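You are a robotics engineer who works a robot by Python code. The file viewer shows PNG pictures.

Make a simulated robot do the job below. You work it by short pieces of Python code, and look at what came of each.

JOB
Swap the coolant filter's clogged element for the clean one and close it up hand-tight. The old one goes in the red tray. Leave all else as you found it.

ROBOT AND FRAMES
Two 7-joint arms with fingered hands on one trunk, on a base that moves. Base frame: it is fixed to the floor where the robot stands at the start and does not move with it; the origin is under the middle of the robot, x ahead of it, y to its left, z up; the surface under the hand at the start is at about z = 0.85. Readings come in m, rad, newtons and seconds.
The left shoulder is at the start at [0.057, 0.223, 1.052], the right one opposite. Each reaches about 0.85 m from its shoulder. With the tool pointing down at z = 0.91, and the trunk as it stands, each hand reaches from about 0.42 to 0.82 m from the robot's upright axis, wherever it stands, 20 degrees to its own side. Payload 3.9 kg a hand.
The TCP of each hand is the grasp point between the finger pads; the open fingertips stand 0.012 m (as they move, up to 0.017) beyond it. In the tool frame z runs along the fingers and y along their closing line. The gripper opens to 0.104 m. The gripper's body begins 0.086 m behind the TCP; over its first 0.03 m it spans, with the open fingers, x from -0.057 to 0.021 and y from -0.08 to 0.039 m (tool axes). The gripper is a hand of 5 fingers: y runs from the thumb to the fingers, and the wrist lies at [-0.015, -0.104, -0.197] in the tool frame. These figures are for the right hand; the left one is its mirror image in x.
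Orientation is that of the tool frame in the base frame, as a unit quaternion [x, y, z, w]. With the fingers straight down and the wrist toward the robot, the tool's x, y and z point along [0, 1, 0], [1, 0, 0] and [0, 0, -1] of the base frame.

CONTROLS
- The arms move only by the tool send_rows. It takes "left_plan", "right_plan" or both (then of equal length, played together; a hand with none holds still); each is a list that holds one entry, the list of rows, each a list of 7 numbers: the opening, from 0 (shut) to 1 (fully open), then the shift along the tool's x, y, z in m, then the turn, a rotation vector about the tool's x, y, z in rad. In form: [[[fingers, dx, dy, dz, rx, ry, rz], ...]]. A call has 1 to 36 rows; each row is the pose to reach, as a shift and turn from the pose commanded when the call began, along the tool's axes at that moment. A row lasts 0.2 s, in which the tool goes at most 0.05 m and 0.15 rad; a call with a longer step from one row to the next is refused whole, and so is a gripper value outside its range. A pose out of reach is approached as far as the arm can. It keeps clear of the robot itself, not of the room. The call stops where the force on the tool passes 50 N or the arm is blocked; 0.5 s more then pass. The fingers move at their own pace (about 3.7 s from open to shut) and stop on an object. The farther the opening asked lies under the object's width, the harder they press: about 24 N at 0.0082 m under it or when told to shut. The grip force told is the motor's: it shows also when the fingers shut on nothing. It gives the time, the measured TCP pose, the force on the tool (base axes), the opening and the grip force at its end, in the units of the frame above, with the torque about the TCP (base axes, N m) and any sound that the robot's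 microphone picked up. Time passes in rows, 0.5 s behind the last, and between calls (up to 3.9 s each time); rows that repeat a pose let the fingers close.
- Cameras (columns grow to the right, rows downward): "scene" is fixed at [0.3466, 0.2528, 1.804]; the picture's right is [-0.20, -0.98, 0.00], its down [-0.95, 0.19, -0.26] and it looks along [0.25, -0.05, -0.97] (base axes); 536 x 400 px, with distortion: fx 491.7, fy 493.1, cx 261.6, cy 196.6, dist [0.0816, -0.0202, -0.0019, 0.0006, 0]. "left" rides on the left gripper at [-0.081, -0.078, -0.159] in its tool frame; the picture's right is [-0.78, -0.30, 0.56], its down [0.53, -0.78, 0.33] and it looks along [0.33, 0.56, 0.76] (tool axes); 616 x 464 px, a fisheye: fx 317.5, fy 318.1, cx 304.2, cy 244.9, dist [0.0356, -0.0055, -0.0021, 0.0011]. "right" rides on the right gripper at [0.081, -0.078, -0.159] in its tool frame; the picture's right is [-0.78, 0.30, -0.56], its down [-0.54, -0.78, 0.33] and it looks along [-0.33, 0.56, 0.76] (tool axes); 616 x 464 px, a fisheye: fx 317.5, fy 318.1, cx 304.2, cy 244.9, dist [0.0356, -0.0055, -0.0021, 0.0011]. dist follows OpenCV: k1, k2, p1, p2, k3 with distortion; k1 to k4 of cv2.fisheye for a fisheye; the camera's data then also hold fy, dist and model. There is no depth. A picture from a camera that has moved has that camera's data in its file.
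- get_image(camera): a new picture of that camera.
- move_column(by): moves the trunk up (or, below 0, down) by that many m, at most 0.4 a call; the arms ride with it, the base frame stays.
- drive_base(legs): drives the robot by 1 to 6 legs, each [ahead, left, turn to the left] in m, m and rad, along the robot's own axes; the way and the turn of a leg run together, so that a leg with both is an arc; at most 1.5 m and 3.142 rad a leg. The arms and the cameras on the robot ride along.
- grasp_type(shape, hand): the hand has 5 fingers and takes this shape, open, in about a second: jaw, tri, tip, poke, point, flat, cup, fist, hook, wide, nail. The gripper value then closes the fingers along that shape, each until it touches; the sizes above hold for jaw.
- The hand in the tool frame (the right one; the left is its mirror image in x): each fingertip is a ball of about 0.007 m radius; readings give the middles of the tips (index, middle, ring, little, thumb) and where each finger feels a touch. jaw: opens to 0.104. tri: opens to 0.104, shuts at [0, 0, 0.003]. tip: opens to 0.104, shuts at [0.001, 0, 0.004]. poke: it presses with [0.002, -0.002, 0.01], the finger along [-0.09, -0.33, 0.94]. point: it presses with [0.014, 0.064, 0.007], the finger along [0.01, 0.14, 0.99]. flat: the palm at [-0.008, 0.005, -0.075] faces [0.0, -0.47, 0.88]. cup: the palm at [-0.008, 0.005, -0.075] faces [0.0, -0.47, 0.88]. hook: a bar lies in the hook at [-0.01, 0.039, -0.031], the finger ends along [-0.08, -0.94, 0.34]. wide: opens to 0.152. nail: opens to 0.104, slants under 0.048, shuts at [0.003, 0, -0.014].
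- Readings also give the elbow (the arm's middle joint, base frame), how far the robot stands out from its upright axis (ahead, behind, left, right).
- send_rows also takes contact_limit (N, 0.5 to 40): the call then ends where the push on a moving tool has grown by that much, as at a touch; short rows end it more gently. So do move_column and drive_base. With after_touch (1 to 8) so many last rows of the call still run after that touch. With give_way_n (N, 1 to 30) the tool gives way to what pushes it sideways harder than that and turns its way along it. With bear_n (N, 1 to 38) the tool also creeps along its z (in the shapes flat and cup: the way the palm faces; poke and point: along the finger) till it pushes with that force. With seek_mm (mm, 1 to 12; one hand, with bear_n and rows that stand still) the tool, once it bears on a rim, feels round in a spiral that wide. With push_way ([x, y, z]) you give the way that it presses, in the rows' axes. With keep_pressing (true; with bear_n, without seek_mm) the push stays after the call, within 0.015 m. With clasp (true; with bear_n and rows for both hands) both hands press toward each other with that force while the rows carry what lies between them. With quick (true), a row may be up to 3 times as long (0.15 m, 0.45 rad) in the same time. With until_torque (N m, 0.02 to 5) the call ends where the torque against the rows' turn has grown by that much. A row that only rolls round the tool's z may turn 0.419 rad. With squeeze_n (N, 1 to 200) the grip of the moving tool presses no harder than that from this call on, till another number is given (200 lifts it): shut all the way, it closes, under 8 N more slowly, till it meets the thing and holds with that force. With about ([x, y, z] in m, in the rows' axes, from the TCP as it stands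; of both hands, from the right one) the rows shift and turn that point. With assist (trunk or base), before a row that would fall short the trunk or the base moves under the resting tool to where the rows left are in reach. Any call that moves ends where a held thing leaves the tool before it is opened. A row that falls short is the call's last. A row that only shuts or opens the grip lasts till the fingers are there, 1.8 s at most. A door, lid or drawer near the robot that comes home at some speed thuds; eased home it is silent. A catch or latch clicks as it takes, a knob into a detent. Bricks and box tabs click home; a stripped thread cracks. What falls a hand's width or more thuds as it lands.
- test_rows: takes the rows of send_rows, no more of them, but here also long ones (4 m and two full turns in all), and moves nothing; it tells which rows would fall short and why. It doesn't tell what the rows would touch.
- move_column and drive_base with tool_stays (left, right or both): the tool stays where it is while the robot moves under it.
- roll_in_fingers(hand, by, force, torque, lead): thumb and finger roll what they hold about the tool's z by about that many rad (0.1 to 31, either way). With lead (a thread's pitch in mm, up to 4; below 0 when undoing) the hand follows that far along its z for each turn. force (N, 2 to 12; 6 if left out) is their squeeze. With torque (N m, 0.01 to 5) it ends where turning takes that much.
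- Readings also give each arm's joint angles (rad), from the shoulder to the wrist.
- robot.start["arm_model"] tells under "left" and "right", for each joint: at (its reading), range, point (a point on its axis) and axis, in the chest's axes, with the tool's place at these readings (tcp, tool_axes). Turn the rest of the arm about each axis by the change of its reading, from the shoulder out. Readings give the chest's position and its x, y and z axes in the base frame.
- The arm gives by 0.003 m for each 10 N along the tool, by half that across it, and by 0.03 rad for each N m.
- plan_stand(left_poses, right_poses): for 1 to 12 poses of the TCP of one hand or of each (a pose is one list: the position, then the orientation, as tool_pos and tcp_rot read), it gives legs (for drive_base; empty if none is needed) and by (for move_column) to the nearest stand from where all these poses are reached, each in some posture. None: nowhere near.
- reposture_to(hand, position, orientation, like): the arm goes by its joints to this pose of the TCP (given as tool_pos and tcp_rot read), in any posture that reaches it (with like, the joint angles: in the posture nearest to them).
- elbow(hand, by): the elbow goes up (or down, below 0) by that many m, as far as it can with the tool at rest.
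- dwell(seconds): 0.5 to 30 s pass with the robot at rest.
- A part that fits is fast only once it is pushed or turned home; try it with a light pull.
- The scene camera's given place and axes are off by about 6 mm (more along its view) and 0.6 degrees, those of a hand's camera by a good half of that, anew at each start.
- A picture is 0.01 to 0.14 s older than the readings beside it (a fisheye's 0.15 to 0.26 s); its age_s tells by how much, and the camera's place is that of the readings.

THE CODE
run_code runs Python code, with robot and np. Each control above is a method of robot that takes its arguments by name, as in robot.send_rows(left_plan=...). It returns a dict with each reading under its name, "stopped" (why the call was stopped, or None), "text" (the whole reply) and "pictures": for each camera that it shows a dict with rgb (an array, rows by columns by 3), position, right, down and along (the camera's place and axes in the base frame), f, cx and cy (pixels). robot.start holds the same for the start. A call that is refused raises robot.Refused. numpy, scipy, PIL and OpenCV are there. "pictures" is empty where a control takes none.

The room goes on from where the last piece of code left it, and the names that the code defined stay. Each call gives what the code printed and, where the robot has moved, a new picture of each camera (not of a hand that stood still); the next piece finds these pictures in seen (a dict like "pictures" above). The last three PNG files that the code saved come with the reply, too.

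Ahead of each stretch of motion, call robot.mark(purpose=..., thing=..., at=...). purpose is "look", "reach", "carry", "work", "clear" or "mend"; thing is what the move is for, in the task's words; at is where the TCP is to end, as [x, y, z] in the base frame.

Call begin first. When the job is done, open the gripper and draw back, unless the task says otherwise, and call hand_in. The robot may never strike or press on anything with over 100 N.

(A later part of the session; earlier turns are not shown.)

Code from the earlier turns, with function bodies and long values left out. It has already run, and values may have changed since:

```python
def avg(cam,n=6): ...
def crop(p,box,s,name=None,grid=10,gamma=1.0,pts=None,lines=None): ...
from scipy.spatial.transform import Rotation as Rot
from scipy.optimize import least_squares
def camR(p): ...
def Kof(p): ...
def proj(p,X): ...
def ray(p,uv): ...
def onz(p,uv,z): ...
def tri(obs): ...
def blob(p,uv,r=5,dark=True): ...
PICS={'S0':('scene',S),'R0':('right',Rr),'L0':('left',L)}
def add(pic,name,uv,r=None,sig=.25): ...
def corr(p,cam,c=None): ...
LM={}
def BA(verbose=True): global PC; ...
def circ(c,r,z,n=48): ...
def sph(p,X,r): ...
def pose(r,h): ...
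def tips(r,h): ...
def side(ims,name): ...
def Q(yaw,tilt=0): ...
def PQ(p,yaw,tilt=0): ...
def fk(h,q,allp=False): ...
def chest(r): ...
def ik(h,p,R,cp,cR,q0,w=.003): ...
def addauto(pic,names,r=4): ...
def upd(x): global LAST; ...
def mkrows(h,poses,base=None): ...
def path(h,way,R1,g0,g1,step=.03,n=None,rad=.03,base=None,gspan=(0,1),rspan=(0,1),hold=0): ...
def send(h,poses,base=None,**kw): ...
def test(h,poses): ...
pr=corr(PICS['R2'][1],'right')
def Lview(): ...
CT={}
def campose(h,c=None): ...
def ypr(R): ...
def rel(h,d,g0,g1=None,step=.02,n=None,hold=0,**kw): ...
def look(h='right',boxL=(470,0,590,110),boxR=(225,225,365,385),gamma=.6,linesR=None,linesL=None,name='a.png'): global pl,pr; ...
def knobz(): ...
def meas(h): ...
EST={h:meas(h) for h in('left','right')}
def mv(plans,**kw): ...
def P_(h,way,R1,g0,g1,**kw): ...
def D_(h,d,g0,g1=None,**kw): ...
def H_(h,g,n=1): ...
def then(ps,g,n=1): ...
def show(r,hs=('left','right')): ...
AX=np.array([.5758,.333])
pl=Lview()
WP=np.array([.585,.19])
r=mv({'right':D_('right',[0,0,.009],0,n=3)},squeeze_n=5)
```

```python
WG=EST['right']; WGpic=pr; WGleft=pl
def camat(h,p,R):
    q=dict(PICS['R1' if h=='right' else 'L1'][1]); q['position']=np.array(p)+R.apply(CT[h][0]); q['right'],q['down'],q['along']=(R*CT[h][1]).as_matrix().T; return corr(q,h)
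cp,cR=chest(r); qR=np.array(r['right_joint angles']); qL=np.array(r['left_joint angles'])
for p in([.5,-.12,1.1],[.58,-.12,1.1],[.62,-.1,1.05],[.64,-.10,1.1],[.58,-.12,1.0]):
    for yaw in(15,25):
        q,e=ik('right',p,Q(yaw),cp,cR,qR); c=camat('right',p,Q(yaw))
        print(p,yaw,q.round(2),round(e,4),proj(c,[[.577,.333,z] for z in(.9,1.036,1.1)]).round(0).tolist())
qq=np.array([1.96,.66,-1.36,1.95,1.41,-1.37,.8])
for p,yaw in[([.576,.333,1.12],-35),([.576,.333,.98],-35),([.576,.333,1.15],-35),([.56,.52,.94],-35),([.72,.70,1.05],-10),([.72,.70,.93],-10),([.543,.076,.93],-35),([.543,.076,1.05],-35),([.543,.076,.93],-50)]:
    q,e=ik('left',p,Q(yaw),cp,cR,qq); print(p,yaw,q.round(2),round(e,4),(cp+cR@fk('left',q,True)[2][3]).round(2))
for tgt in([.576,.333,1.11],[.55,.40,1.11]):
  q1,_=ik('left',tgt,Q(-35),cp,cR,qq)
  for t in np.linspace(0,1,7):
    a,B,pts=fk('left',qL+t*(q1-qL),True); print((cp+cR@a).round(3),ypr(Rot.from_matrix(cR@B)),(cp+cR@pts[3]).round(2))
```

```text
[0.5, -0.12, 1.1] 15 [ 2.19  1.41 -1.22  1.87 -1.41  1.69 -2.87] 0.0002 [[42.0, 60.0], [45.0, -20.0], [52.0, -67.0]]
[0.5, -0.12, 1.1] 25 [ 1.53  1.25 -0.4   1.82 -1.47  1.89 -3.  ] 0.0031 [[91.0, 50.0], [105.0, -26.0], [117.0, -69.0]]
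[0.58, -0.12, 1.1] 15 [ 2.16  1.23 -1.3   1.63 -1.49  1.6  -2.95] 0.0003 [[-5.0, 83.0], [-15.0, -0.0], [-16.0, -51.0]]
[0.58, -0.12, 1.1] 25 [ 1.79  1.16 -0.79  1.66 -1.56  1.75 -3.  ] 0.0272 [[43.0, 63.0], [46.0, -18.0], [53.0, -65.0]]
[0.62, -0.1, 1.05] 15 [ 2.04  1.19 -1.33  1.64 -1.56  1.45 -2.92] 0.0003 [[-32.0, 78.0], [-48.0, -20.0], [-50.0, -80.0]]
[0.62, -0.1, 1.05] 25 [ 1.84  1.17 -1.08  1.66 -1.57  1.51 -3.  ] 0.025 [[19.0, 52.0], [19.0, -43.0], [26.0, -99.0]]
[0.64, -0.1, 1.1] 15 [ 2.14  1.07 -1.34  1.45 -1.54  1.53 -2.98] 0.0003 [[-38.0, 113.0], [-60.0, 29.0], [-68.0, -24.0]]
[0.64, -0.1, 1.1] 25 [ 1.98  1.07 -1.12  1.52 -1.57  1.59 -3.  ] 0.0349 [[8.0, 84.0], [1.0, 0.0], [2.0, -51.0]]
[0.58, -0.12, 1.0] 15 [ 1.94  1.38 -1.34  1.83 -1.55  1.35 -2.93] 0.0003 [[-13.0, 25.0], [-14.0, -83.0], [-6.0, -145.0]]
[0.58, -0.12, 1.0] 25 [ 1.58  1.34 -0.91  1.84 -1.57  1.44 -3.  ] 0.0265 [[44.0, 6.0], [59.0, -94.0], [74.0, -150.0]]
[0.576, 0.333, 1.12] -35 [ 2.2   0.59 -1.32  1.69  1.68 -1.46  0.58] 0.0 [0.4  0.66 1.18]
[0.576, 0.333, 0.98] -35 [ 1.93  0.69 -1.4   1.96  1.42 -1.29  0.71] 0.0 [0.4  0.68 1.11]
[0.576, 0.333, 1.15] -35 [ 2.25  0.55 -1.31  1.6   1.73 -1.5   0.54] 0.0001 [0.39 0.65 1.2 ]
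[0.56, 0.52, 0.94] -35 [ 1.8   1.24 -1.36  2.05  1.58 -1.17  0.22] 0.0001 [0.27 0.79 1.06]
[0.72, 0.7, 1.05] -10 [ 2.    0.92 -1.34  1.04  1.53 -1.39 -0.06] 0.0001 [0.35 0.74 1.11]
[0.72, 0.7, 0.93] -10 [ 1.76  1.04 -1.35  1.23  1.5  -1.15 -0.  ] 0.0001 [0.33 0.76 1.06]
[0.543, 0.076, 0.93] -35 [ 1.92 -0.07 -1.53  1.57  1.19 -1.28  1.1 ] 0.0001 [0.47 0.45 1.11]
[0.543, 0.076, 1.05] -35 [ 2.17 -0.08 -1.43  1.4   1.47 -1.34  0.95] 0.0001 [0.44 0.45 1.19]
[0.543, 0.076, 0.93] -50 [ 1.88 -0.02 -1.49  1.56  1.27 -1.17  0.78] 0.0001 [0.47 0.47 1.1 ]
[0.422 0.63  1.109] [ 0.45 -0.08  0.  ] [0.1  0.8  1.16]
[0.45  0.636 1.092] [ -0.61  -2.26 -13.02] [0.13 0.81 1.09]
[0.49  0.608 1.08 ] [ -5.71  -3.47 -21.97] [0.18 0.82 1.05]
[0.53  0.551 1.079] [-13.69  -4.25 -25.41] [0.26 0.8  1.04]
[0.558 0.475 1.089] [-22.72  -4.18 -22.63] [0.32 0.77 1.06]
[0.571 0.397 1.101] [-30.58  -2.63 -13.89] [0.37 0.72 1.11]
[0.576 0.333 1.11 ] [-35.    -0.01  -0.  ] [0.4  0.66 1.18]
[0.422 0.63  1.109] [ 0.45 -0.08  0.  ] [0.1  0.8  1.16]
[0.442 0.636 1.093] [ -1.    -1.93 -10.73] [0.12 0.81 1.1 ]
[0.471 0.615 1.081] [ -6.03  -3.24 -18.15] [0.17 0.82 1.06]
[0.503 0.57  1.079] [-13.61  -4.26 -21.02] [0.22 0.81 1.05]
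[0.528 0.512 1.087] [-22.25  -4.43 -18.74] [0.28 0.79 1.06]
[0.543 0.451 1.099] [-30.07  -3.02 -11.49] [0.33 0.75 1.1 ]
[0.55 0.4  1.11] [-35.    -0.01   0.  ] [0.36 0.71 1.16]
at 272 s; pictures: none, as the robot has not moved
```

```python
for p in([.45,-.06,1.18],[.42,-.06,1.16],[.47,-.04,1.2],[.5,-.05,1.22],[.40,-.04,1.2],[.45,-.03,1.22]):
    for yaw in(5,15):
        q,e=ik('right',p,Q(yaw),cp,cR,qR); c=camat('right',p,Q(yaw))
        print(p,yaw,q.round(2),round(e,4),proj(c,[[.577,.333,z] for z in(.9,1.036,1.1)]).round(0).tolist())
```

```text
[0.45, -0.06, 1.18] 5 [ 2.59  1.22 -1.36  1.89 -1.33  1.9  -2.47] 0.0002 [[45.0, 118.0], [42.0, 52.0], [43.0, 10.0]]
[0.45, -0.06, 1.18] 15 [ 2.52  1.24 -1.29  1.86 -1.27  1.87 -2.64] 0.0002 [[85.0, 105.0], [92.0, 40.0], [98.0, 1.0]]
[0.42, -0.06, 1.16] 5 [ 2.57  1.3  -1.29  2.02 -1.28  1.92 -2.41] 0.0003 [[58.0, 100.0], [60.0, 30.0], [64.0, -12.0]]
[0.42, -0.06, 1.16] 15 [ 2.49  1.32 -1.22  1.98 -1.22  1.88 -2.59] 0.0002 [[101.0, 90.0], [112.0, 23.0], [122.0, -16.0]]
[0.47, -0.04, 1.2] 5 [ 2.61  1.11 -1.4   1.81 -1.34  1.88 -2.46] 0.0002 [[44.0, 140.0], [38.0, 77.0], [37.0, 38.0]]
[0.47, -0.04, 1.2] 15 [ 2.55  1.13 -1.33  1.77 -1.28  1.85 -2.62] 0.0002 [[81.0, 126.0], [85.0, 64.0], [90.0, 26.0]]
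[0.5, -0.05, 1.22] 5 [ 2.62  1.05 -1.44  1.65 -1.38  1.87 -2.55] 0.0002 [[28.0, 155.0], [17.0, 97.0], [13.0, 59.0]]
[0.5, -0.05, 1.22] 15 [ 2.56  1.06 -1.37  1.62 -1.32  1.84 -2.72] 0.0002 [[64.0, 138.0], [62.0, 79.0], [64.0, 42.0]]
[0.4, -0.04, 1.2] 5 [ 2.7   1.19 -1.32  1.94 -1.2   1.99 -2.35] 0.0003 [[75.0, 116.0], [78.0, 54.0], [83.0, 16.0]]
[0.4, -0.04, 1.2] 15 [ 2.63  1.21 -1.26  1.91 -1.15  1.95 -2.51] 0.0003 [[114.0, 108.0], [126.0, 49.0], [135.0, 13.0]]
[0.45, -0.03, 1.22] 5 [ 2.68  1.08 -1.4   1.79 -1.29  1.93 -2.42] 0.0003 [[57.0, 143.0], [54.0, 84.0], [55.0, 47.0]]
[0.45, -0.03, 1.22] 15 [ 2.62  1.1  -1.34  1.76 -1.23  1.9  -2.58] 0.0002 [[93.0, 131.0], [99.0, 74.0], [105.0, 38.0]]
at 272 s; pictures: none, as the robot has not moved
```

```python
RP=np.array([.45,-.04,1.19]); p=EST['right'][0]
robot.mark(purpose='carry',thing='sealing washer (off the rod, held aside)',at=list(RP))
up=[(p+[0,0,z],EST['right'][1],0) for z in(.002,.006,.011,.017,.024,.033)]
ps=up+path('right',[[p[0],p[1],1.11],[.47,.05,1.18],RP],Q(15),0,0,step=.04,rad=.06,base=up[-1][:2])
print(test('right',ps).split('\n')[0],len(ps))
r=mv({'right':ps})
look(boxL=(490,5,570,85),boxR=(245,250,345,360))
```

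```text
every row is in reach 23
t 278.0 stopped: None
right [ 0.4501 -0.0392  1.1895] ypr [15.11 -0.07 -0.09] F [0.9, -0.7, 0.5] T [0.0, 0.0, -0.04] gap 0.0226 grip 5.0 
   q [2.389, 1.157, -1.101, 1.854, -1.293, 1.932, -2.562] 
   tips [[0.2, 17.2, 4.0], [-8.7, -2.6, -57.1], [-24.4, -4.1, -63.8], [-37.0, -6.0, -69.0], [0.7, -18.3, 1.6]]
  > right_touch: [[0.001, 0.0121, 0.0035], -, -, -, [0.0, -0.0126, 0.003]]
  > right joints allow a turn about the tool's z of: [0.698, -0.524]
   EST right [ 0.4499 -0.0395  1.1901] [15.08 -0.04 -0.04]
at 278 s; pictures: scene, right, a.png
```

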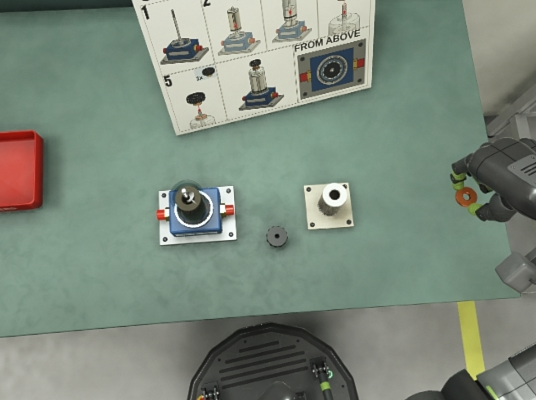

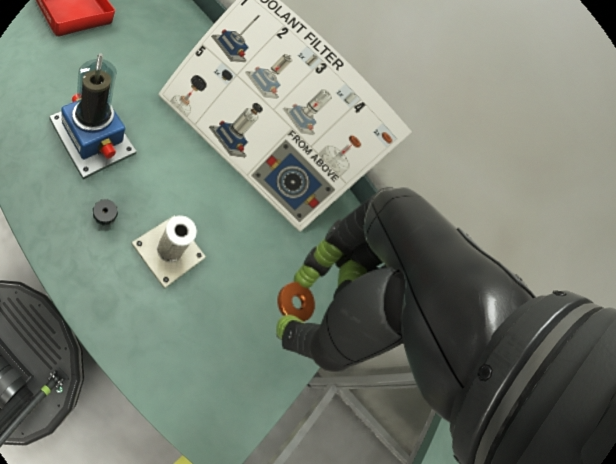

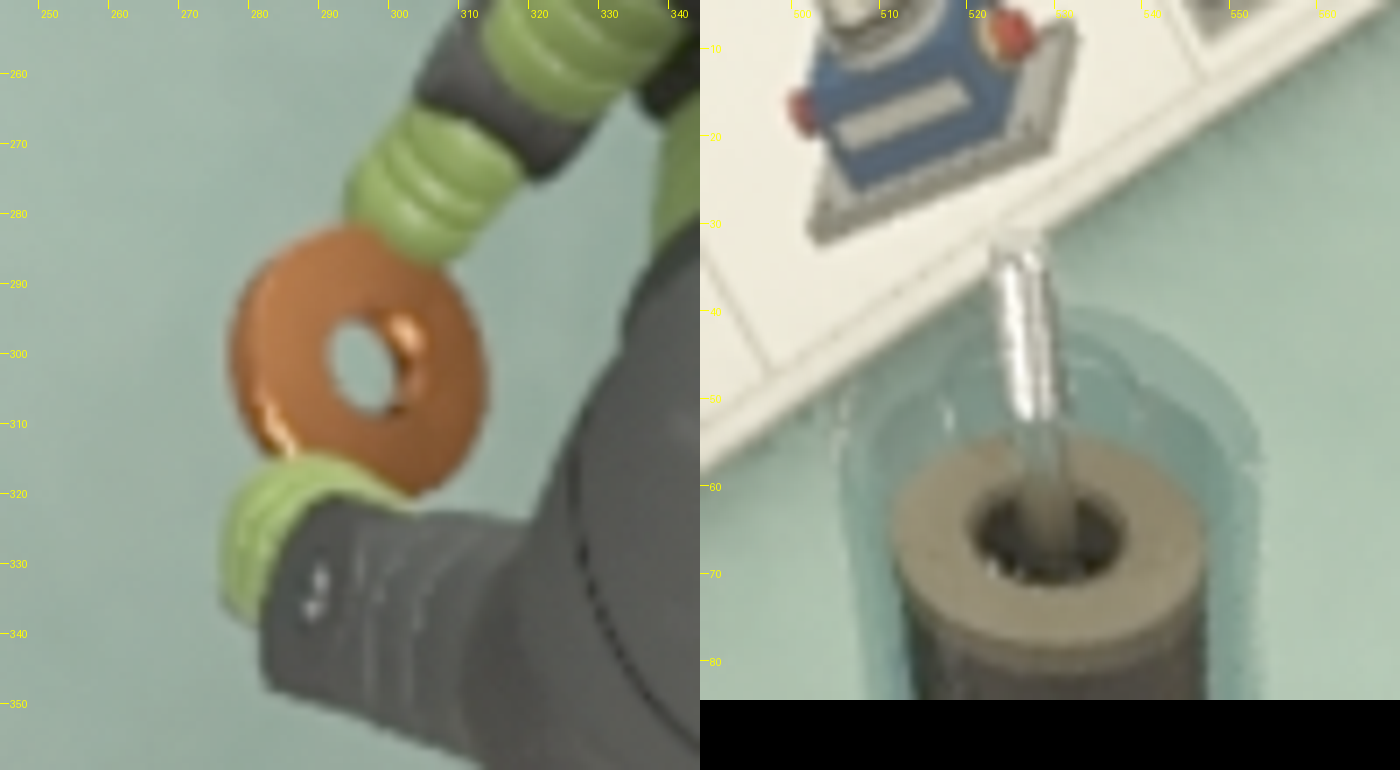

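```python
PICS['R7']=('right',avg('right')); addauto('R7',['F1','F2','F4','T1','T4','Etop'],3); BA(False)
S1=dict(PC['S0'],rgb=avg('scene')['rgb']); BOWL0=dict(R=PC['R7'],L=pl,S=S1)
robot.mark(purpose='reach',thing='clear filter bowl',at=[*AX,.992])
r=upd(robot.grasp_type(shape='tri',hand='left')); show(r,['left'])
tgt=[.565,.36,1.10]; q1,_=ik('left',tgt,Q(-35),cp,cR,qq)
r=upd(robot.reposture_to(hand='left',position=tgt,orientation=list(map(float,Q(-35).as_quat())),like=list(map(float,q1)))); show(r)
EST['left']=meas('left')
```

```text
R7 F1 [-0.2  -0.89]
R7 F2 [-0.28 -0.72]
R7 F4 [-0.21 -0.67]
R7 T1 [-0.04 -1.02]
R7 T4 [-0.06 -0.75]
R7 Etop [-0.16 -0.96]
t 278.9 stopped: None
left [0.4216 0.6321 1.1084] ypr [ 0.49 -0.    0.16] F [-0.7, 0.2, 0.3] T [0.0, 0.01, 0.0] gap 0.102 grip 0.0 
   q [0.724, 1.915, 0.229, 2.121, 1.934, -1.504, 0.59] 
   tips [[-9.0, 58.9, 3.4], [8.5, 58.4, 3.9], [25.5, -6.5, -53.3], [36.4, -9.1, -57.5], [0.1, -59.6, 3.0]]
t 283.2 stopped: None
left [0.5638 0.3601 1.0996] ypr [-34.72   0.05   0.15] F [0.3, 0.0, 0.2] T [-0.04, -0.01, 0.04] gap 0.102 grip 0.1 
   q [2.133, 0.681, -1.267, 1.799, 1.658, -1.482, 0.586] 
   tips [[-9.0, 58.9, 3.4], [8.5, 58.4, 3.9], [25.9, -6.5, -54.4], [36.6, -8.4, -61.7], [0.0, -60.3, 2.1]]
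right [ 0.4515 -0.0404  1.1882] ypr [15.11  0.    0.  ] F [0.2, -0.4, -1.4] T [0.03, -0.01, -0.02] gap 0.0231 grip 5.1 
   q [2.402, 1.162, -1.119, 1.857, -1.288, 1.925, -2.562] 
   tips [[1.1, 15.9, 4.1], [-8.7, -2.6, -57.1], [-24.4, -4.1, -63.8], [-37.0, -6.0, -69.0], [0.7, -18.3, 1.6]]
  > right_touch: [[0.0021, 0.0118, 0.0047], -, -, -, [-0.0004, -0.0133, 0.003]]
at 283 s; pictures: scene, left
```

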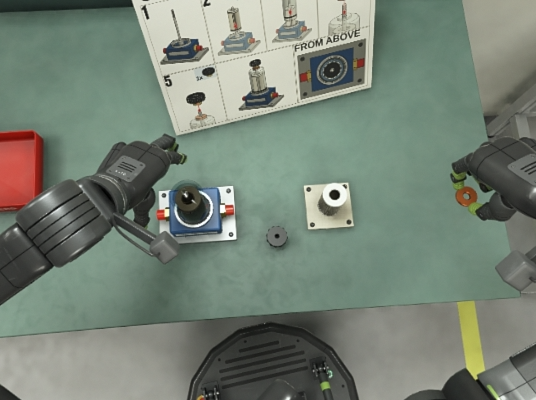

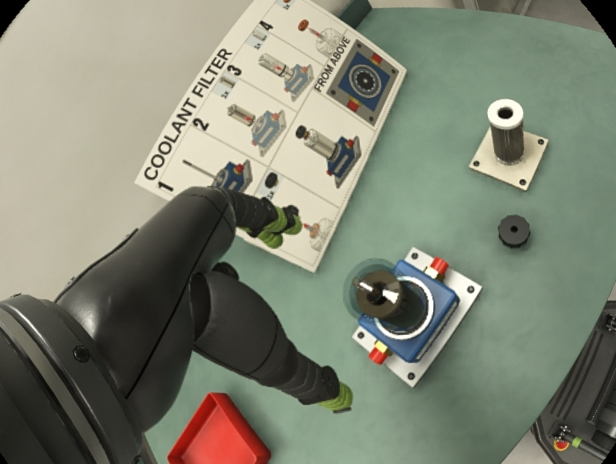

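```python
PICS['L2']=('left',avg('left')); addauto('L2',['F1','F2','F3','F4','T1','T3','T4','Etop'],4); BA()
r=mv({'left':P_('left',[[*AX,1.06],[*AX,.995]],Q(-35),1,.74,step=.025,rad=.03)})
def look(boxL=(225,215,385,395),boxR=(55,10,145,110),gamma=.6,linesR=None,linesL=None,name='a.png',lines=None):
    global pr,pl
    pr=corr(avg('right',4),'right'); pl=corr(avg('left',4),'left')
    if np.linalg.norm(pr['position']-PC['R7']['position'])<.005: pr=refit(dict(PC['R7'],rgb=pr['rgb']),['F1','F2','F4','T1','T4'],3)
    side([crop(pl,boxL,700/(boxL[2]-boxL[0]),gamma=gamma,lines=[proj(pl,x) for x in linesL or lines or []]),crop(pr,boxR,700/(boxR[2]-boxR[0]),gamma=gamma,lines=[proj(pr,x) for x in linesR or lines or []])],name)
def refit(p,names,rr=4,extra=[],sp=.0007,sr=.002,v=False):
    ob=[]
    for n in names:
        uv=proj(p,LM[n])[0]
        if not(12<uv[0]<604 and 12<uv[1]<452): continue
        try: b=np.array(blob(p,uv,rr))
        except Exception: continue
        if np.linalg.norm(b-uv)<2.5: ob.append((LM[n],b))
    ob+=extra
    f=lambda c:np.r_[np.ravel([(proj(corr(p,None,c),X)[0]-b)/.25 for X,b in ob]),c[:3]/sp,c[3:]/sr]
    s=least_squares(f,np.zeros(6),x_scale=.001,loss='cauchy',f_scale=2)
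    if v: print('refit',len(ob),s.x,(s.fun[:-6]*.25).round(2))
    return corr(p,None,s.x)
look()
```

```text
L2 F1 [0.89 0.51]
L2 F2 [0.78 0.07]
L2 F3 [0.47 0.34]
L2 F4 [0.58 0.55]
L2 T1 [0.72 0.47]
L2 T3 [0.55 0.32]
L2 T4 [0.59 0.36]
L2 Etop [0.57 0.53]
cost 25.07382122329726
scene [-0.0003  0.0008  0.     -0.004   0.0031 -0.0005]
right [ 0.0003 -0.     -0.0037 -0.0019  0.0005  0.0021]
left [ 0.0016 -0.0003  0.0014 -0.0008  0.0036 -0.0037]
C1 [0.75   0.3465 0.8553] [0.0033 0.0019 0.0052]
C2 [ 0.7741 -0.0724  0.8535] [0.0032 0.0026 0.0044]
Etop [0.5434 0.0755 0.9403] [0.0009 0.0008 0.0019]
F1 [0.5251 0.2752 0.8586] [0.0008 0.0008 0.0019]
F2 [0.6124 0.2641 0.8586] [0.0008 0.0008 0.0019]
F3 [0.6286 0.3906 0.8586] [0.0008 0.0008 0.0019]
F4 [0.5413 0.4017 0.8586] [0.0008 0.0008 0.0019]
K2 [0.577  0.333  1.0444] [0.0008 0.0008 0.0019]
Ktop [0.577  0.333  1.0419] [0.0007 0.0008 0.0019]
Rod [0.5769 0.333  1.0359] [0.0008 0.0008 0.0019]
T1 [0.5034 0.0444 0.8574] [0.0009 0.0009 0.002 ]
T3 [0.5836 0.1066 0.8574] [0.0009 0.0009 0.002 ]
T4 [0.5125 0.1156 0.8574] [0.0009 0.0008 0.002 ]
  resid ('R4', 'F1') [0.1025 0.5231]
t 285.2 stopped: None
left [0.5763 0.3323 0.9974] ypr [-34.82   0.15   0.21] F [-0.9, -0.5, 0.0] T [-0.01, 0.02, -0.01] gap 0.0755 grip 0.0 
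   q [1.969, 0.674, -1.375, 1.944, 1.454, -1.318, 0.709] 
   tips [[-9.1, 45.0, 4.6], [8.6, 44.7, 4.7], [25.9, -6.5, -54.4], [36.0, -7.6, -62.4], [-0.2, -45.4, 2.8]]
  > left joints allow a turn about the tool's z of: [2.967, -2.967]
   EST left [0.576  0.3327 0.9955] [-34.98   0.05   0.04]
at 285 s; pictures: scene, left, a.png
```

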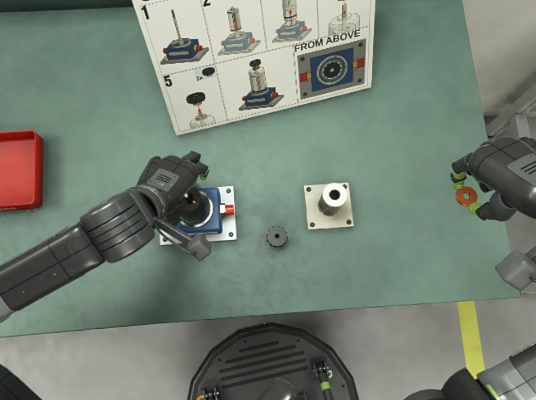

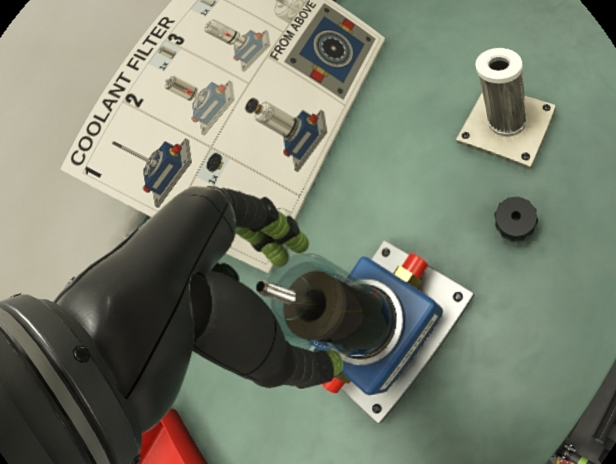

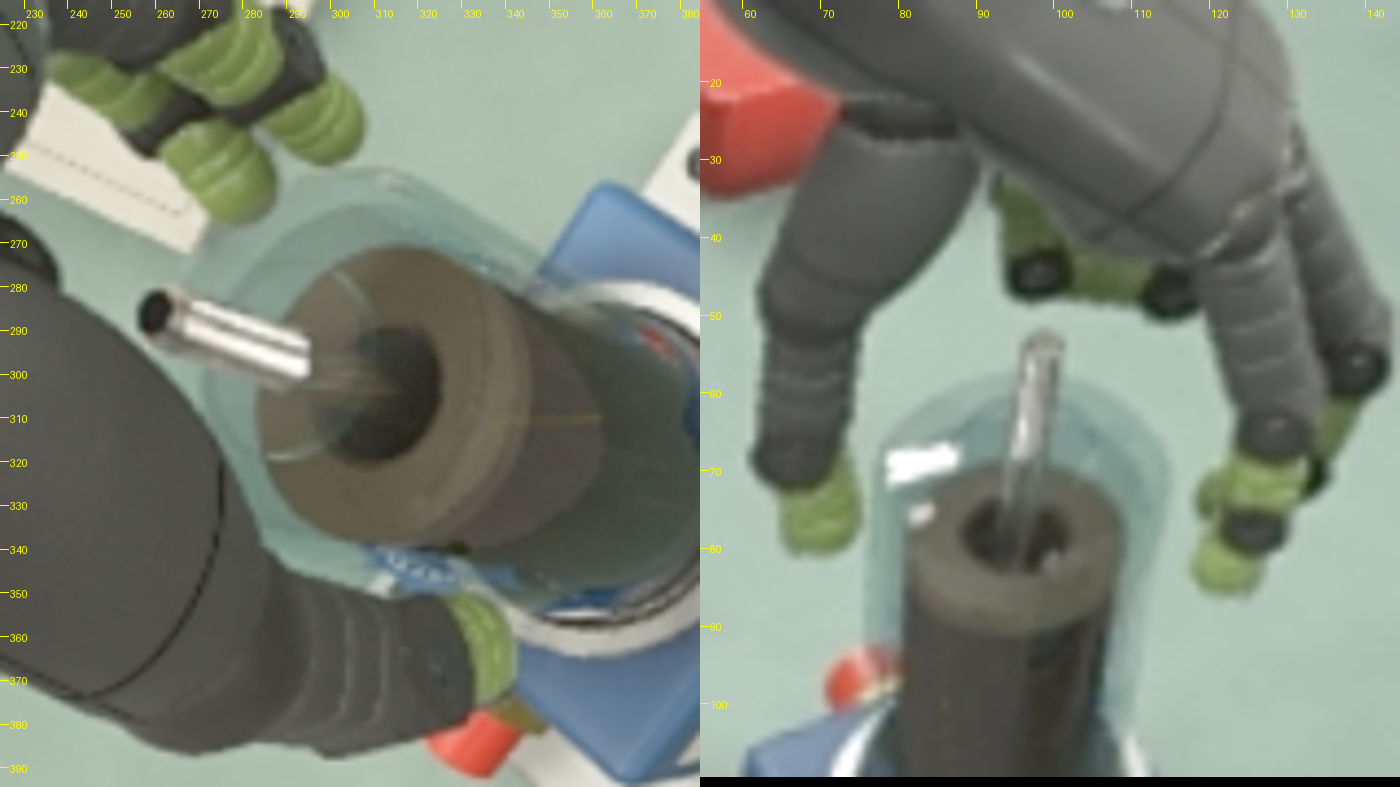

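```python
PICS['L3']=('left',avg('left')); addauto('L3',['F1','F2','F4','T1','T3','T4'],6); add('L3','Rod',(259.8,285.8)); BA(False); print(LM['Rod'])
r=mv({'left':H_('left',0,3)},squeeze_n=16); look()
```

```text
L3 F1 [ 0.55 -2.12]
L3 F2 [ 0.58 -1.74]
L3 F4 [ 0.33 -1.6 ]
L3 T1 [-0.06 -0.92]
L3 T3 [ 0.06 -1.1 ]
L3 T4 [ 0.03 -1.27]
[0.5766 0.3323 1.0366]
t 287.5 stopped: None
left [0.5763 0.3323 0.9975] ypr [-34.72   0.15   0.21] F [0.6, -0.5, 0.1] T [-0.01, 0.01, -0.03] gap 0.0487 grip 15.8 
   q [1.969, 0.674, -1.375, 1.944, 1.454, -1.318, 0.709] 
   tips [[-8.8, 31.9, 3.9], [8.9, 31.2, 3.9], [25.0, -8.1, -63.9], [35.7, -7.7, -68.5], [0.0, -33.5, 3.3]]
  > left_mean force: [0.19, 0.02, -0.05]
  > left_touch: [[-0.0076, 0.0265, 0.0036], [0.0069, 0.0267, 0.0034], -, -, [0.0004, -0.0288, 0.0016]]
  > left joints allow a turn about the tool's z of: [2.967, -2.967]
   EST left [0.5761 0.3326 0.9959] [-34.94   0.09   0.07]
at 288 s; pictures: scene, left, a.png
```

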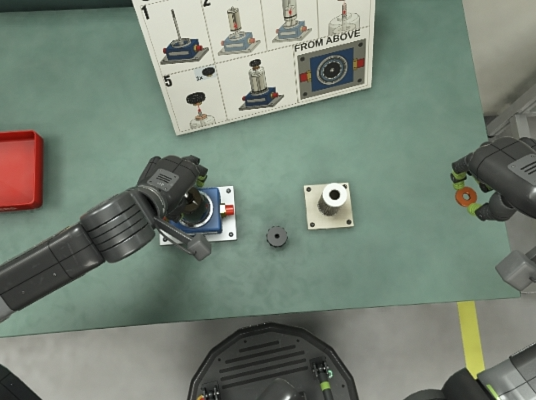

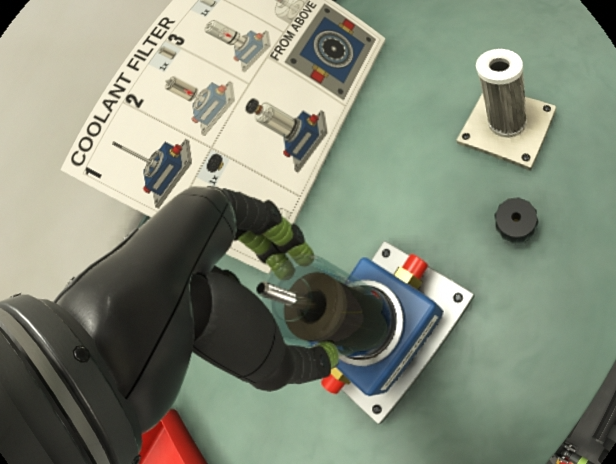

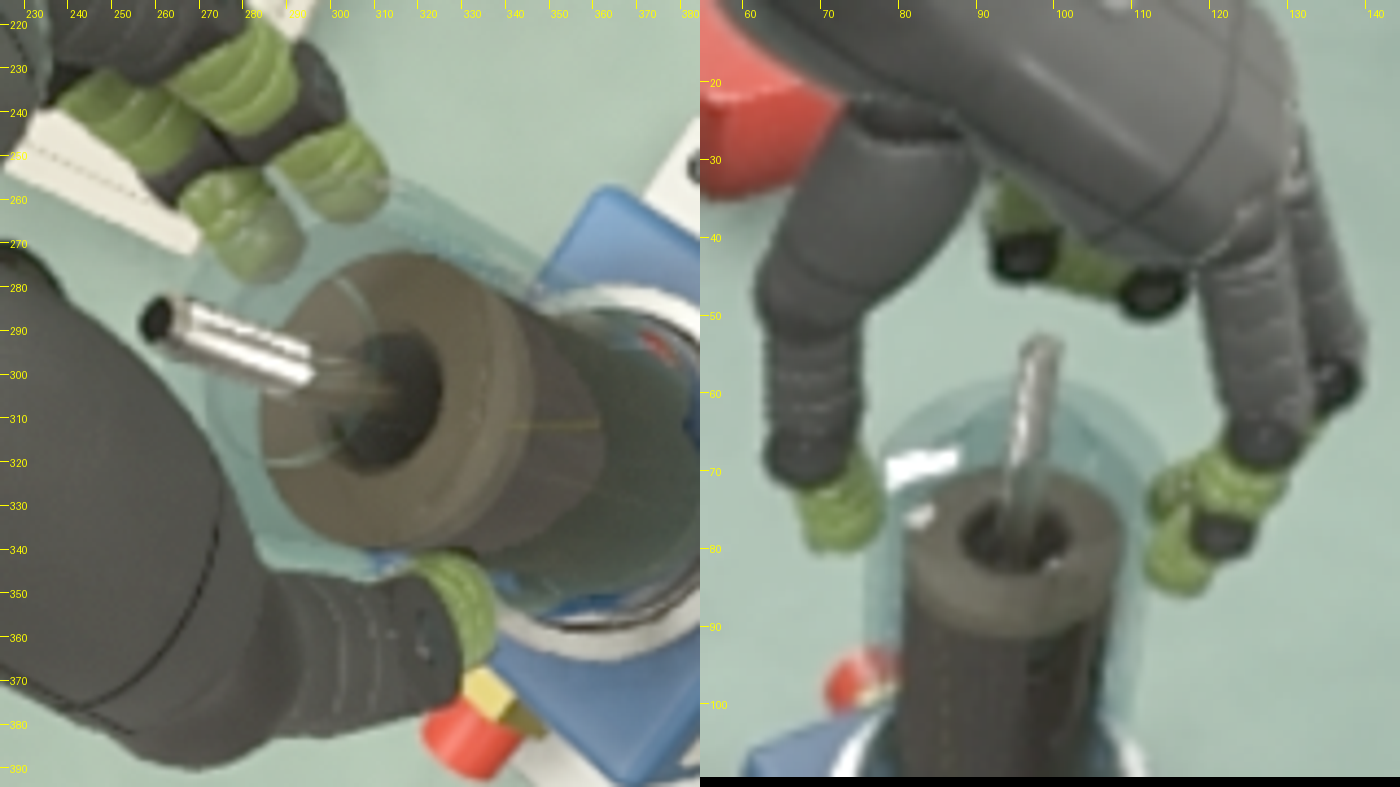

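```python
BG=EST['left']; BGpic=(pl,pr); BP=np.array([.57,.52])
robot.mark(purpose='carry',thing='clear filter bowl (set aside)',at=[*BP,.945])
r=mv({'left':D_('left',[0,0,.016],0,n=6,hold=2)},contact_limit=12); look(boxL=(235,215,425,395),boxR=(50,30,150,140))
```

```text
t 289.3 stopped: None
left [0.5773 0.3326 1.0122] ypr [-34.72   0.15   0.21] F [0.5, -0.8, 0.0] T [0.0, 0.0, 0.01] gap 0.0487 grip 16.0 
   q [1.991, 0.665, -1.356, 1.918, 1.484, -1.342, 0.691] 
   tips [[-8.8, 31.9, 3.9], [8.4, 30.9, 4.1], [24.9, -5.3, -65.0], [37.5, -5.8, -71.2], [0.0, -33.5, 3.3]]
  > left_mean force: [-0.22, 0.32, -0.8]
  > left_touch: [[-0.0091, 0.027, 0.0035], [0.0071, 0.0273, 0.0047], -, -, [-0.0003, -0.0284, 0.0023]]
  > left joints allow a turn about the tool's z of: [2.618, -2.967]
   EST left [0.5764 0.3328 1.0118] [-34.89   0.11   0.1 ]
at 289 s; pictures: scene, left, a.png
```

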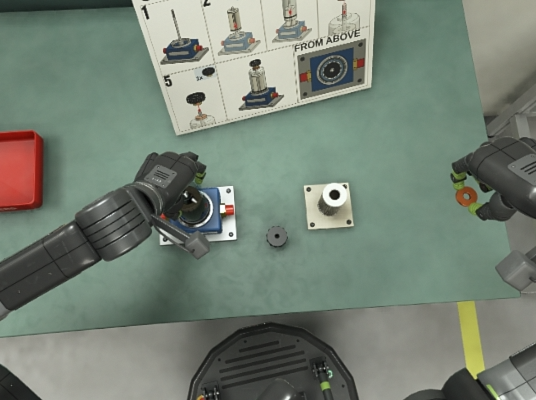

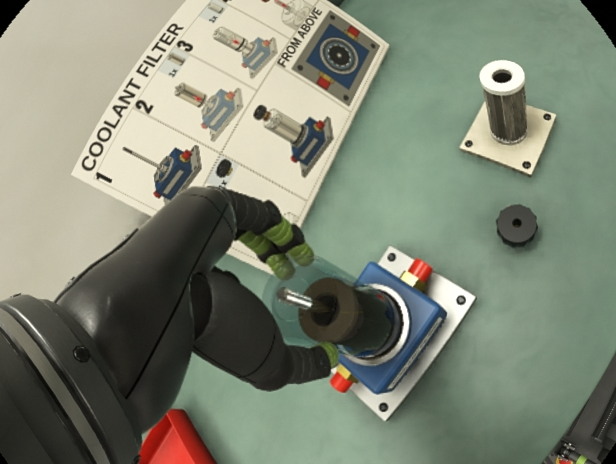

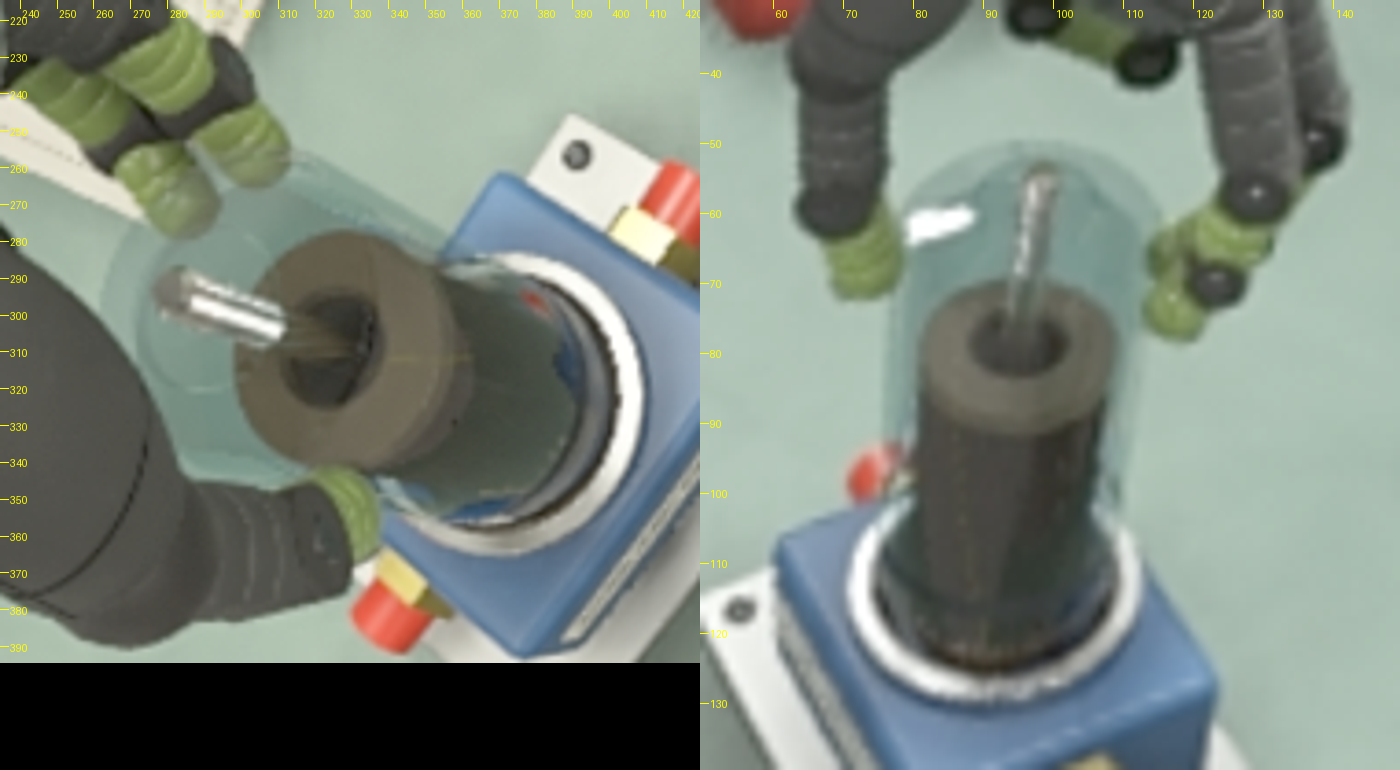

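```python
BH=EST['left']; BHpic=(pl,pr); BP=np.array([.54,.52]); p=EST['left'][0]
robot.mark(purpose='carry',thing='clear filter bowl (set aside)',at=[*BP,.943])
ps=P_('left',[[p[0],p[1],1.172],[.548,.48,1.165],[*BP,1.05],[*BP,.956]],None,0,0,step=.03,rad=.03)
print(len(ps),test('left',ps).split('\n')[0])
r=mv({'left':ps})
r=mv({'left':D_('left',[0,0,-.022],0,n=10)},contact_limit=2.5); look(boxL=(235,215,425,395),boxR=(50,30,150,140))
```

```text
26 every row is in reach
t 295.3 stopped: None
left [0.5404 0.5188 0.9557] ypr [-34.97  -0.05  -0.15] F [-0.7, 0.2, -0.4] T [0.01, -0.02, 0.0] gap 0.0479 grip 16.0 
   q [1.765, 1.262, -1.255, 2.105, 1.602, -1.234, 0.255] 
   tips [[-8.8, 31.9, 3.9], [8.4, 30.9, 4.1], [24.9, -4.1, -66.6], [36.3, -4.9, -71.5], [0.0, -33.5, 3.3]]
  > left_touch: [[-0.0089, 0.0266, 0.0037], [0.0075, 0.0271, 0.0041], -, -, [-0.0006, -0.0293, 0.0019]]
  > left joints allow a turn about the tool's z of: [3.142, -2.967]
   EST left [0.5402 0.5197 0.9556] [-34.96   0.09  -0.  ]
t 297.4 stopped: stopped in row 8 (left hand): the force on the tool changed by as much as was asked; the commanded pose now lies on the row's line, as far along as the tool got
left [0.5415 0.5192 0.942 ] ypr [-35.13   0.11  -0.2 ] F [0.5, -0.1, 0.0] T [0.01, -0.04, -0.01] gap 0.0479 grip 15.9 
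   q [1.733, 1.274, -1.265, 2.119, 1.578, -1.203, 0.255] 
   tips [[-8.8, 31.9, 3.9], [8.4, 30.9, 4.1], [24.9, -4.1, -66.6], [36.3, -4.9, -71.5], [0.0, -33.5, 3.3]]
  > left_touch: [[-0.0088, 0.0269, 0.0038], [0.0072, 0.0277, 0.0045], -, -, [-0.0002, -0.0293, 0.0014]]
  > left joints allow a turn about the tool's z of: [3.142, -2.967]
   EST left [0.5406 0.5193 0.9414] [-35.15   0.07  -0.26]
at 297 s; pictures: scene, left, a.png
```

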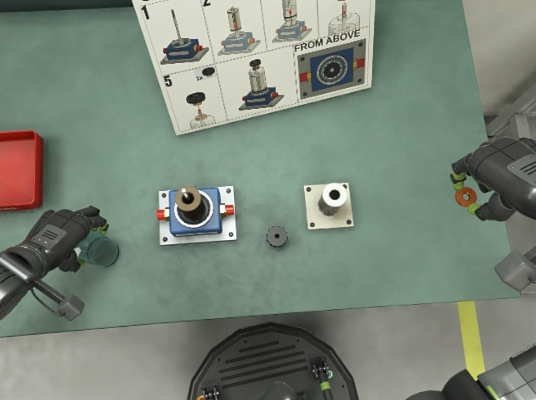

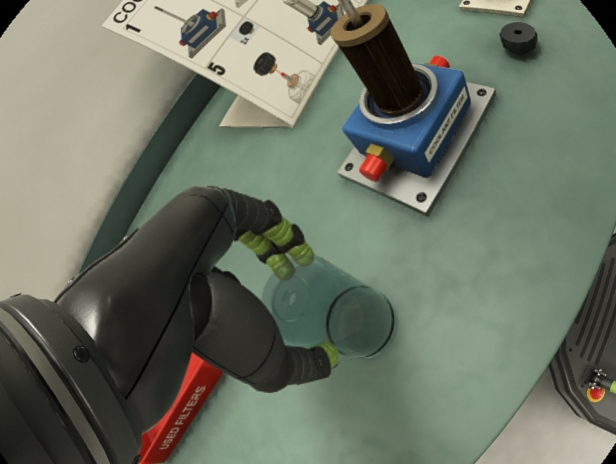

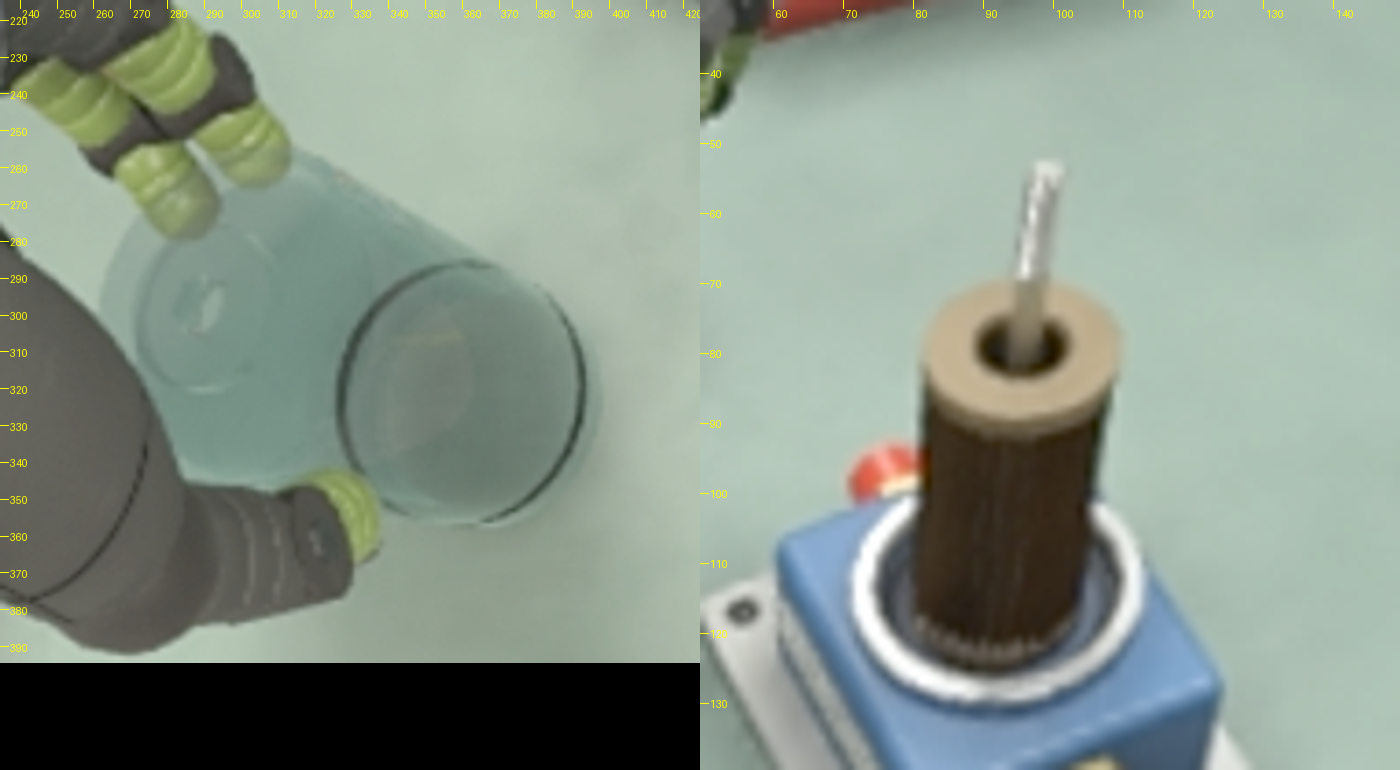

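```python
BSET=EST['left']; BSETpic=pl; OLD0=dict(R=pr,L=refit(pl,['F1','F3','F4'],6,v=True),S=dict(PC['S0'],rgb=avg('scene')['rgb']))
AXL=np.array([.5762,.3327]); p=EST['left'][0]
robot.mark(purpose='clear',thing='clear filter bowl',at=[*BP,1.0])
r=mv({'left':H_('left',.70)+D_('left',[0,0,.035],.70,n=3)})
robot.mark(purpose='reach',thing='clogged element',at=[*AXL,.979])
r=mv({'left':P_('left',[[p[0],p[1],1.04],[.566,.38,1.08],[*AXL,1.075],[*AXL,.979]],Q(-35),.70,.6,step=.04,rad=.03)})
look(boxL=(215,215,405,395),boxR=(50,30,150,140))
```

```text
refit 3 [-0.0002 -0.0005  0.0002  0.0007 -0.0013  0.0004] [ 0.01  0.16 -0.08 -0.04  0.01 -0.14]
t 299.6 stopped: None
left [0.5388 0.5189 0.9774] ypr [-34.97   0.    -0.26] F [0.7, -0.3, 0.0] T [0.01, 0.03, -0.02] gap 0.0715 grip 0.1 
   q [1.796, 1.243, -1.213, 2.08, 1.641, -1.295, 0.257] 
   tips [[-9.4, 44.1, 3.8], [8.0, 42.5, 3.0], [25.0, -6.2, -54.4], [35.5, -7.6, -61.4], [-0.2, -45.4, 3.2]]
  > left joints allow a turn about the tool's z of: [3.142, -2.967]
   EST left [0.5404 0.5191 0.9767] [-35.12   0.05  -0.24]
t 303.2 stopped: None
left [0.5764 0.3337 0.9771] ypr [-35.08  -0.26  -0.  ] F [0.1, 0.6, -0.9] T [0.0, 0.03, -0.01] gap 0.0615 grip 0.1 
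   q [1.869, 0.686, -1.323, 1.972, 1.386, -1.332, 0.703] 
   tips [[-9.3, 38.0, 3.8], [9.0, 38.6, 3.6], [25.0, -6.2, -54.4], [35.5, -7.6, -61.4], [-0.6, -39.0, 3.2]]
  > left joints allow a turn about the tool's z of: [3.142, -2.967]
   EST left [0.5764 0.3333 0.9784] [-35.04  -0.06   0.01]
at 303 s; pictures: scene, left, a.png
```

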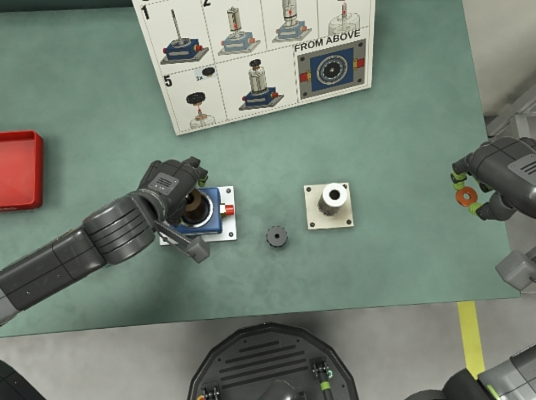

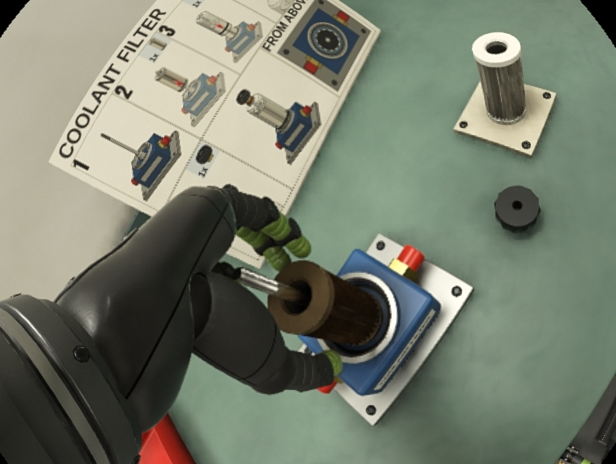

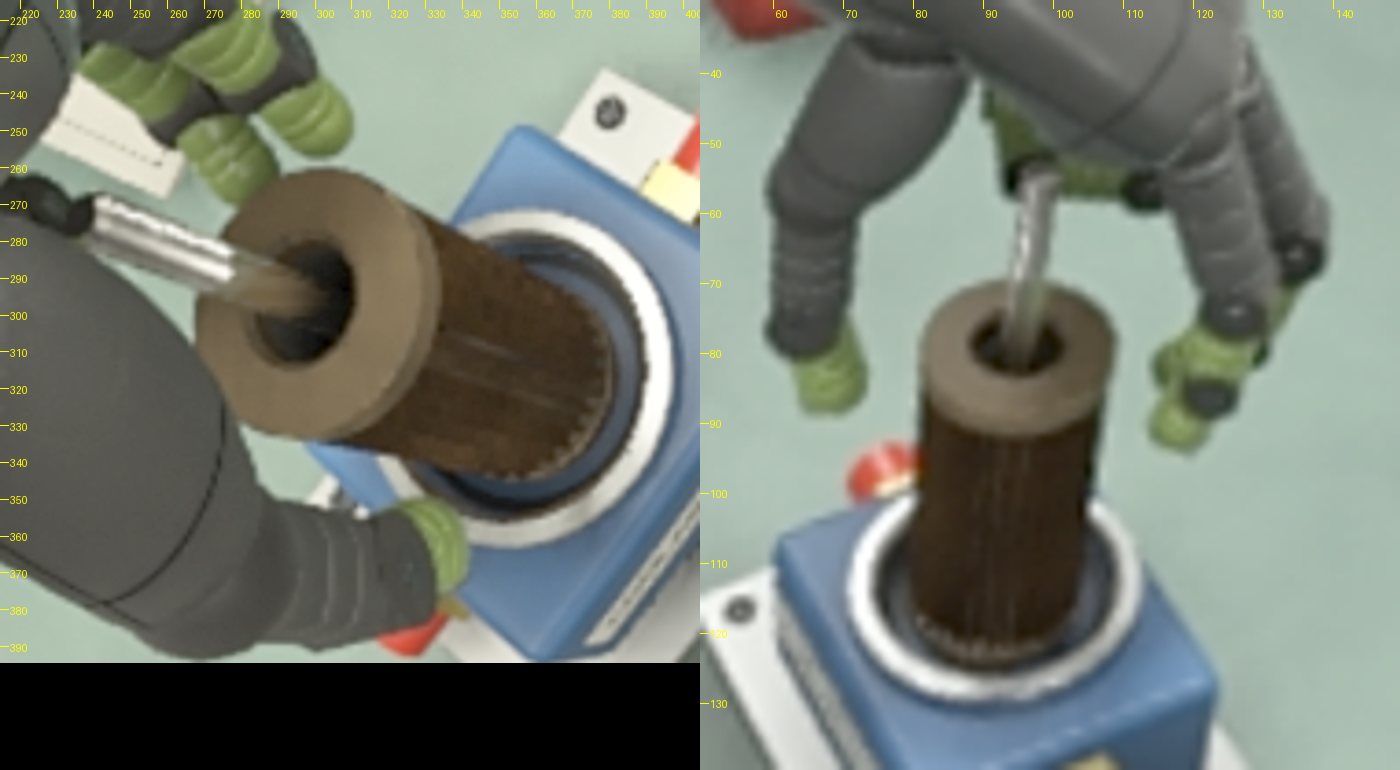

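```python
r=mv({'left':H_('left',0,2)},squeeze_n=16); look(name='b.png'); OG=EST['left']; OGpic=(pl,pr)
TC=onz(PC['R1'],[(76,43),(142,98),(74,148),(9,81)],.888); print(TC,TC.mean(0))
robot.mark(purpose='carry',thing='clogged element (to the red tray)',at=[.73,.70,.93])
r=mv({'left':D_('left',[0,0,.018],0,n=6,hold=2)},contact_limit=14); look(boxL=(215,215,405,395),boxR=(50,30,150,140))
```

```text
t 305.3 stopped: None
left [0.5767 0.3339 0.9772] ypr [-35.08  -0.26  -0.  ] F [-0.8, 0.4, 0.9] T [-0.01, -0.03, 0.0] gap 0.0354 grip 10.8 
   q [1.869, 0.686, -1.323, 1.97, 1.388, -1.332, 0.703] 
   tips [[-8.9, 25.0, 4.3], [9.6, 24.3, 3.7], [25.3, -8.1, -63.5], [35.9, -8.0, -68.0], [-0.6, -26.8, 2.4]]
  > left_mean force: [0.09, -0.19, 0.02]
  > left_touch: [[-0.008, 0.0213, 0.003], [0.0072, 0.0194, 0.0036], -, -, [-0.001, -0.0226, 0.0029]]
  > left joints allow a turn about the tool's z of: [3.142, -2.967]
   EST left [0.5767 0.3337 0.9781] [-35.07  -0.09   0.01]
[[0.8204 0.8004 0.888 ]
 [0.8003 0.6142 0.888 ]
 [0.6507 0.6292 0.888 ]
 [0.6754 0.8153 0.888 ]] [0.7367 0.7148 0.888 ]
t 307.1 stopped: None
left [0.5769 0.3353 0.9977] ypr [-35.08  -0.26  -0.  ] F [-0.2, -0.8, -0.7] T [0.01, -0.01, -0.04] gap 0.0345 grip 16.4 
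   q [1.908, 0.675, -1.316, 1.948, 1.426, -1.349, 0.695] 
   tips [[-8.9, 25.0, 4.3], [8.3, 22.6, 4.8], [25.3, -3.6, -66.2], [37.3, -6.8, -70.2], [-0.6, -26.8, 2.4]]
  > left_mean force: [-0.27, -0.02, 0.07]
  > left_touch: [[-0.0085, 0.0197, 0.0044], [0.0075, 0.0189, 0.0042], -, -, [-0.001, -0.0215, 0.0031]]
  > left joints allow a turn about the tool's z of: [2.967, -2.967]
   EST left [0.5766 0.334  0.9959] [-35.1   -0.13   0.  ]
at 307 s; pictures: scene, left, b.png, a.png
```

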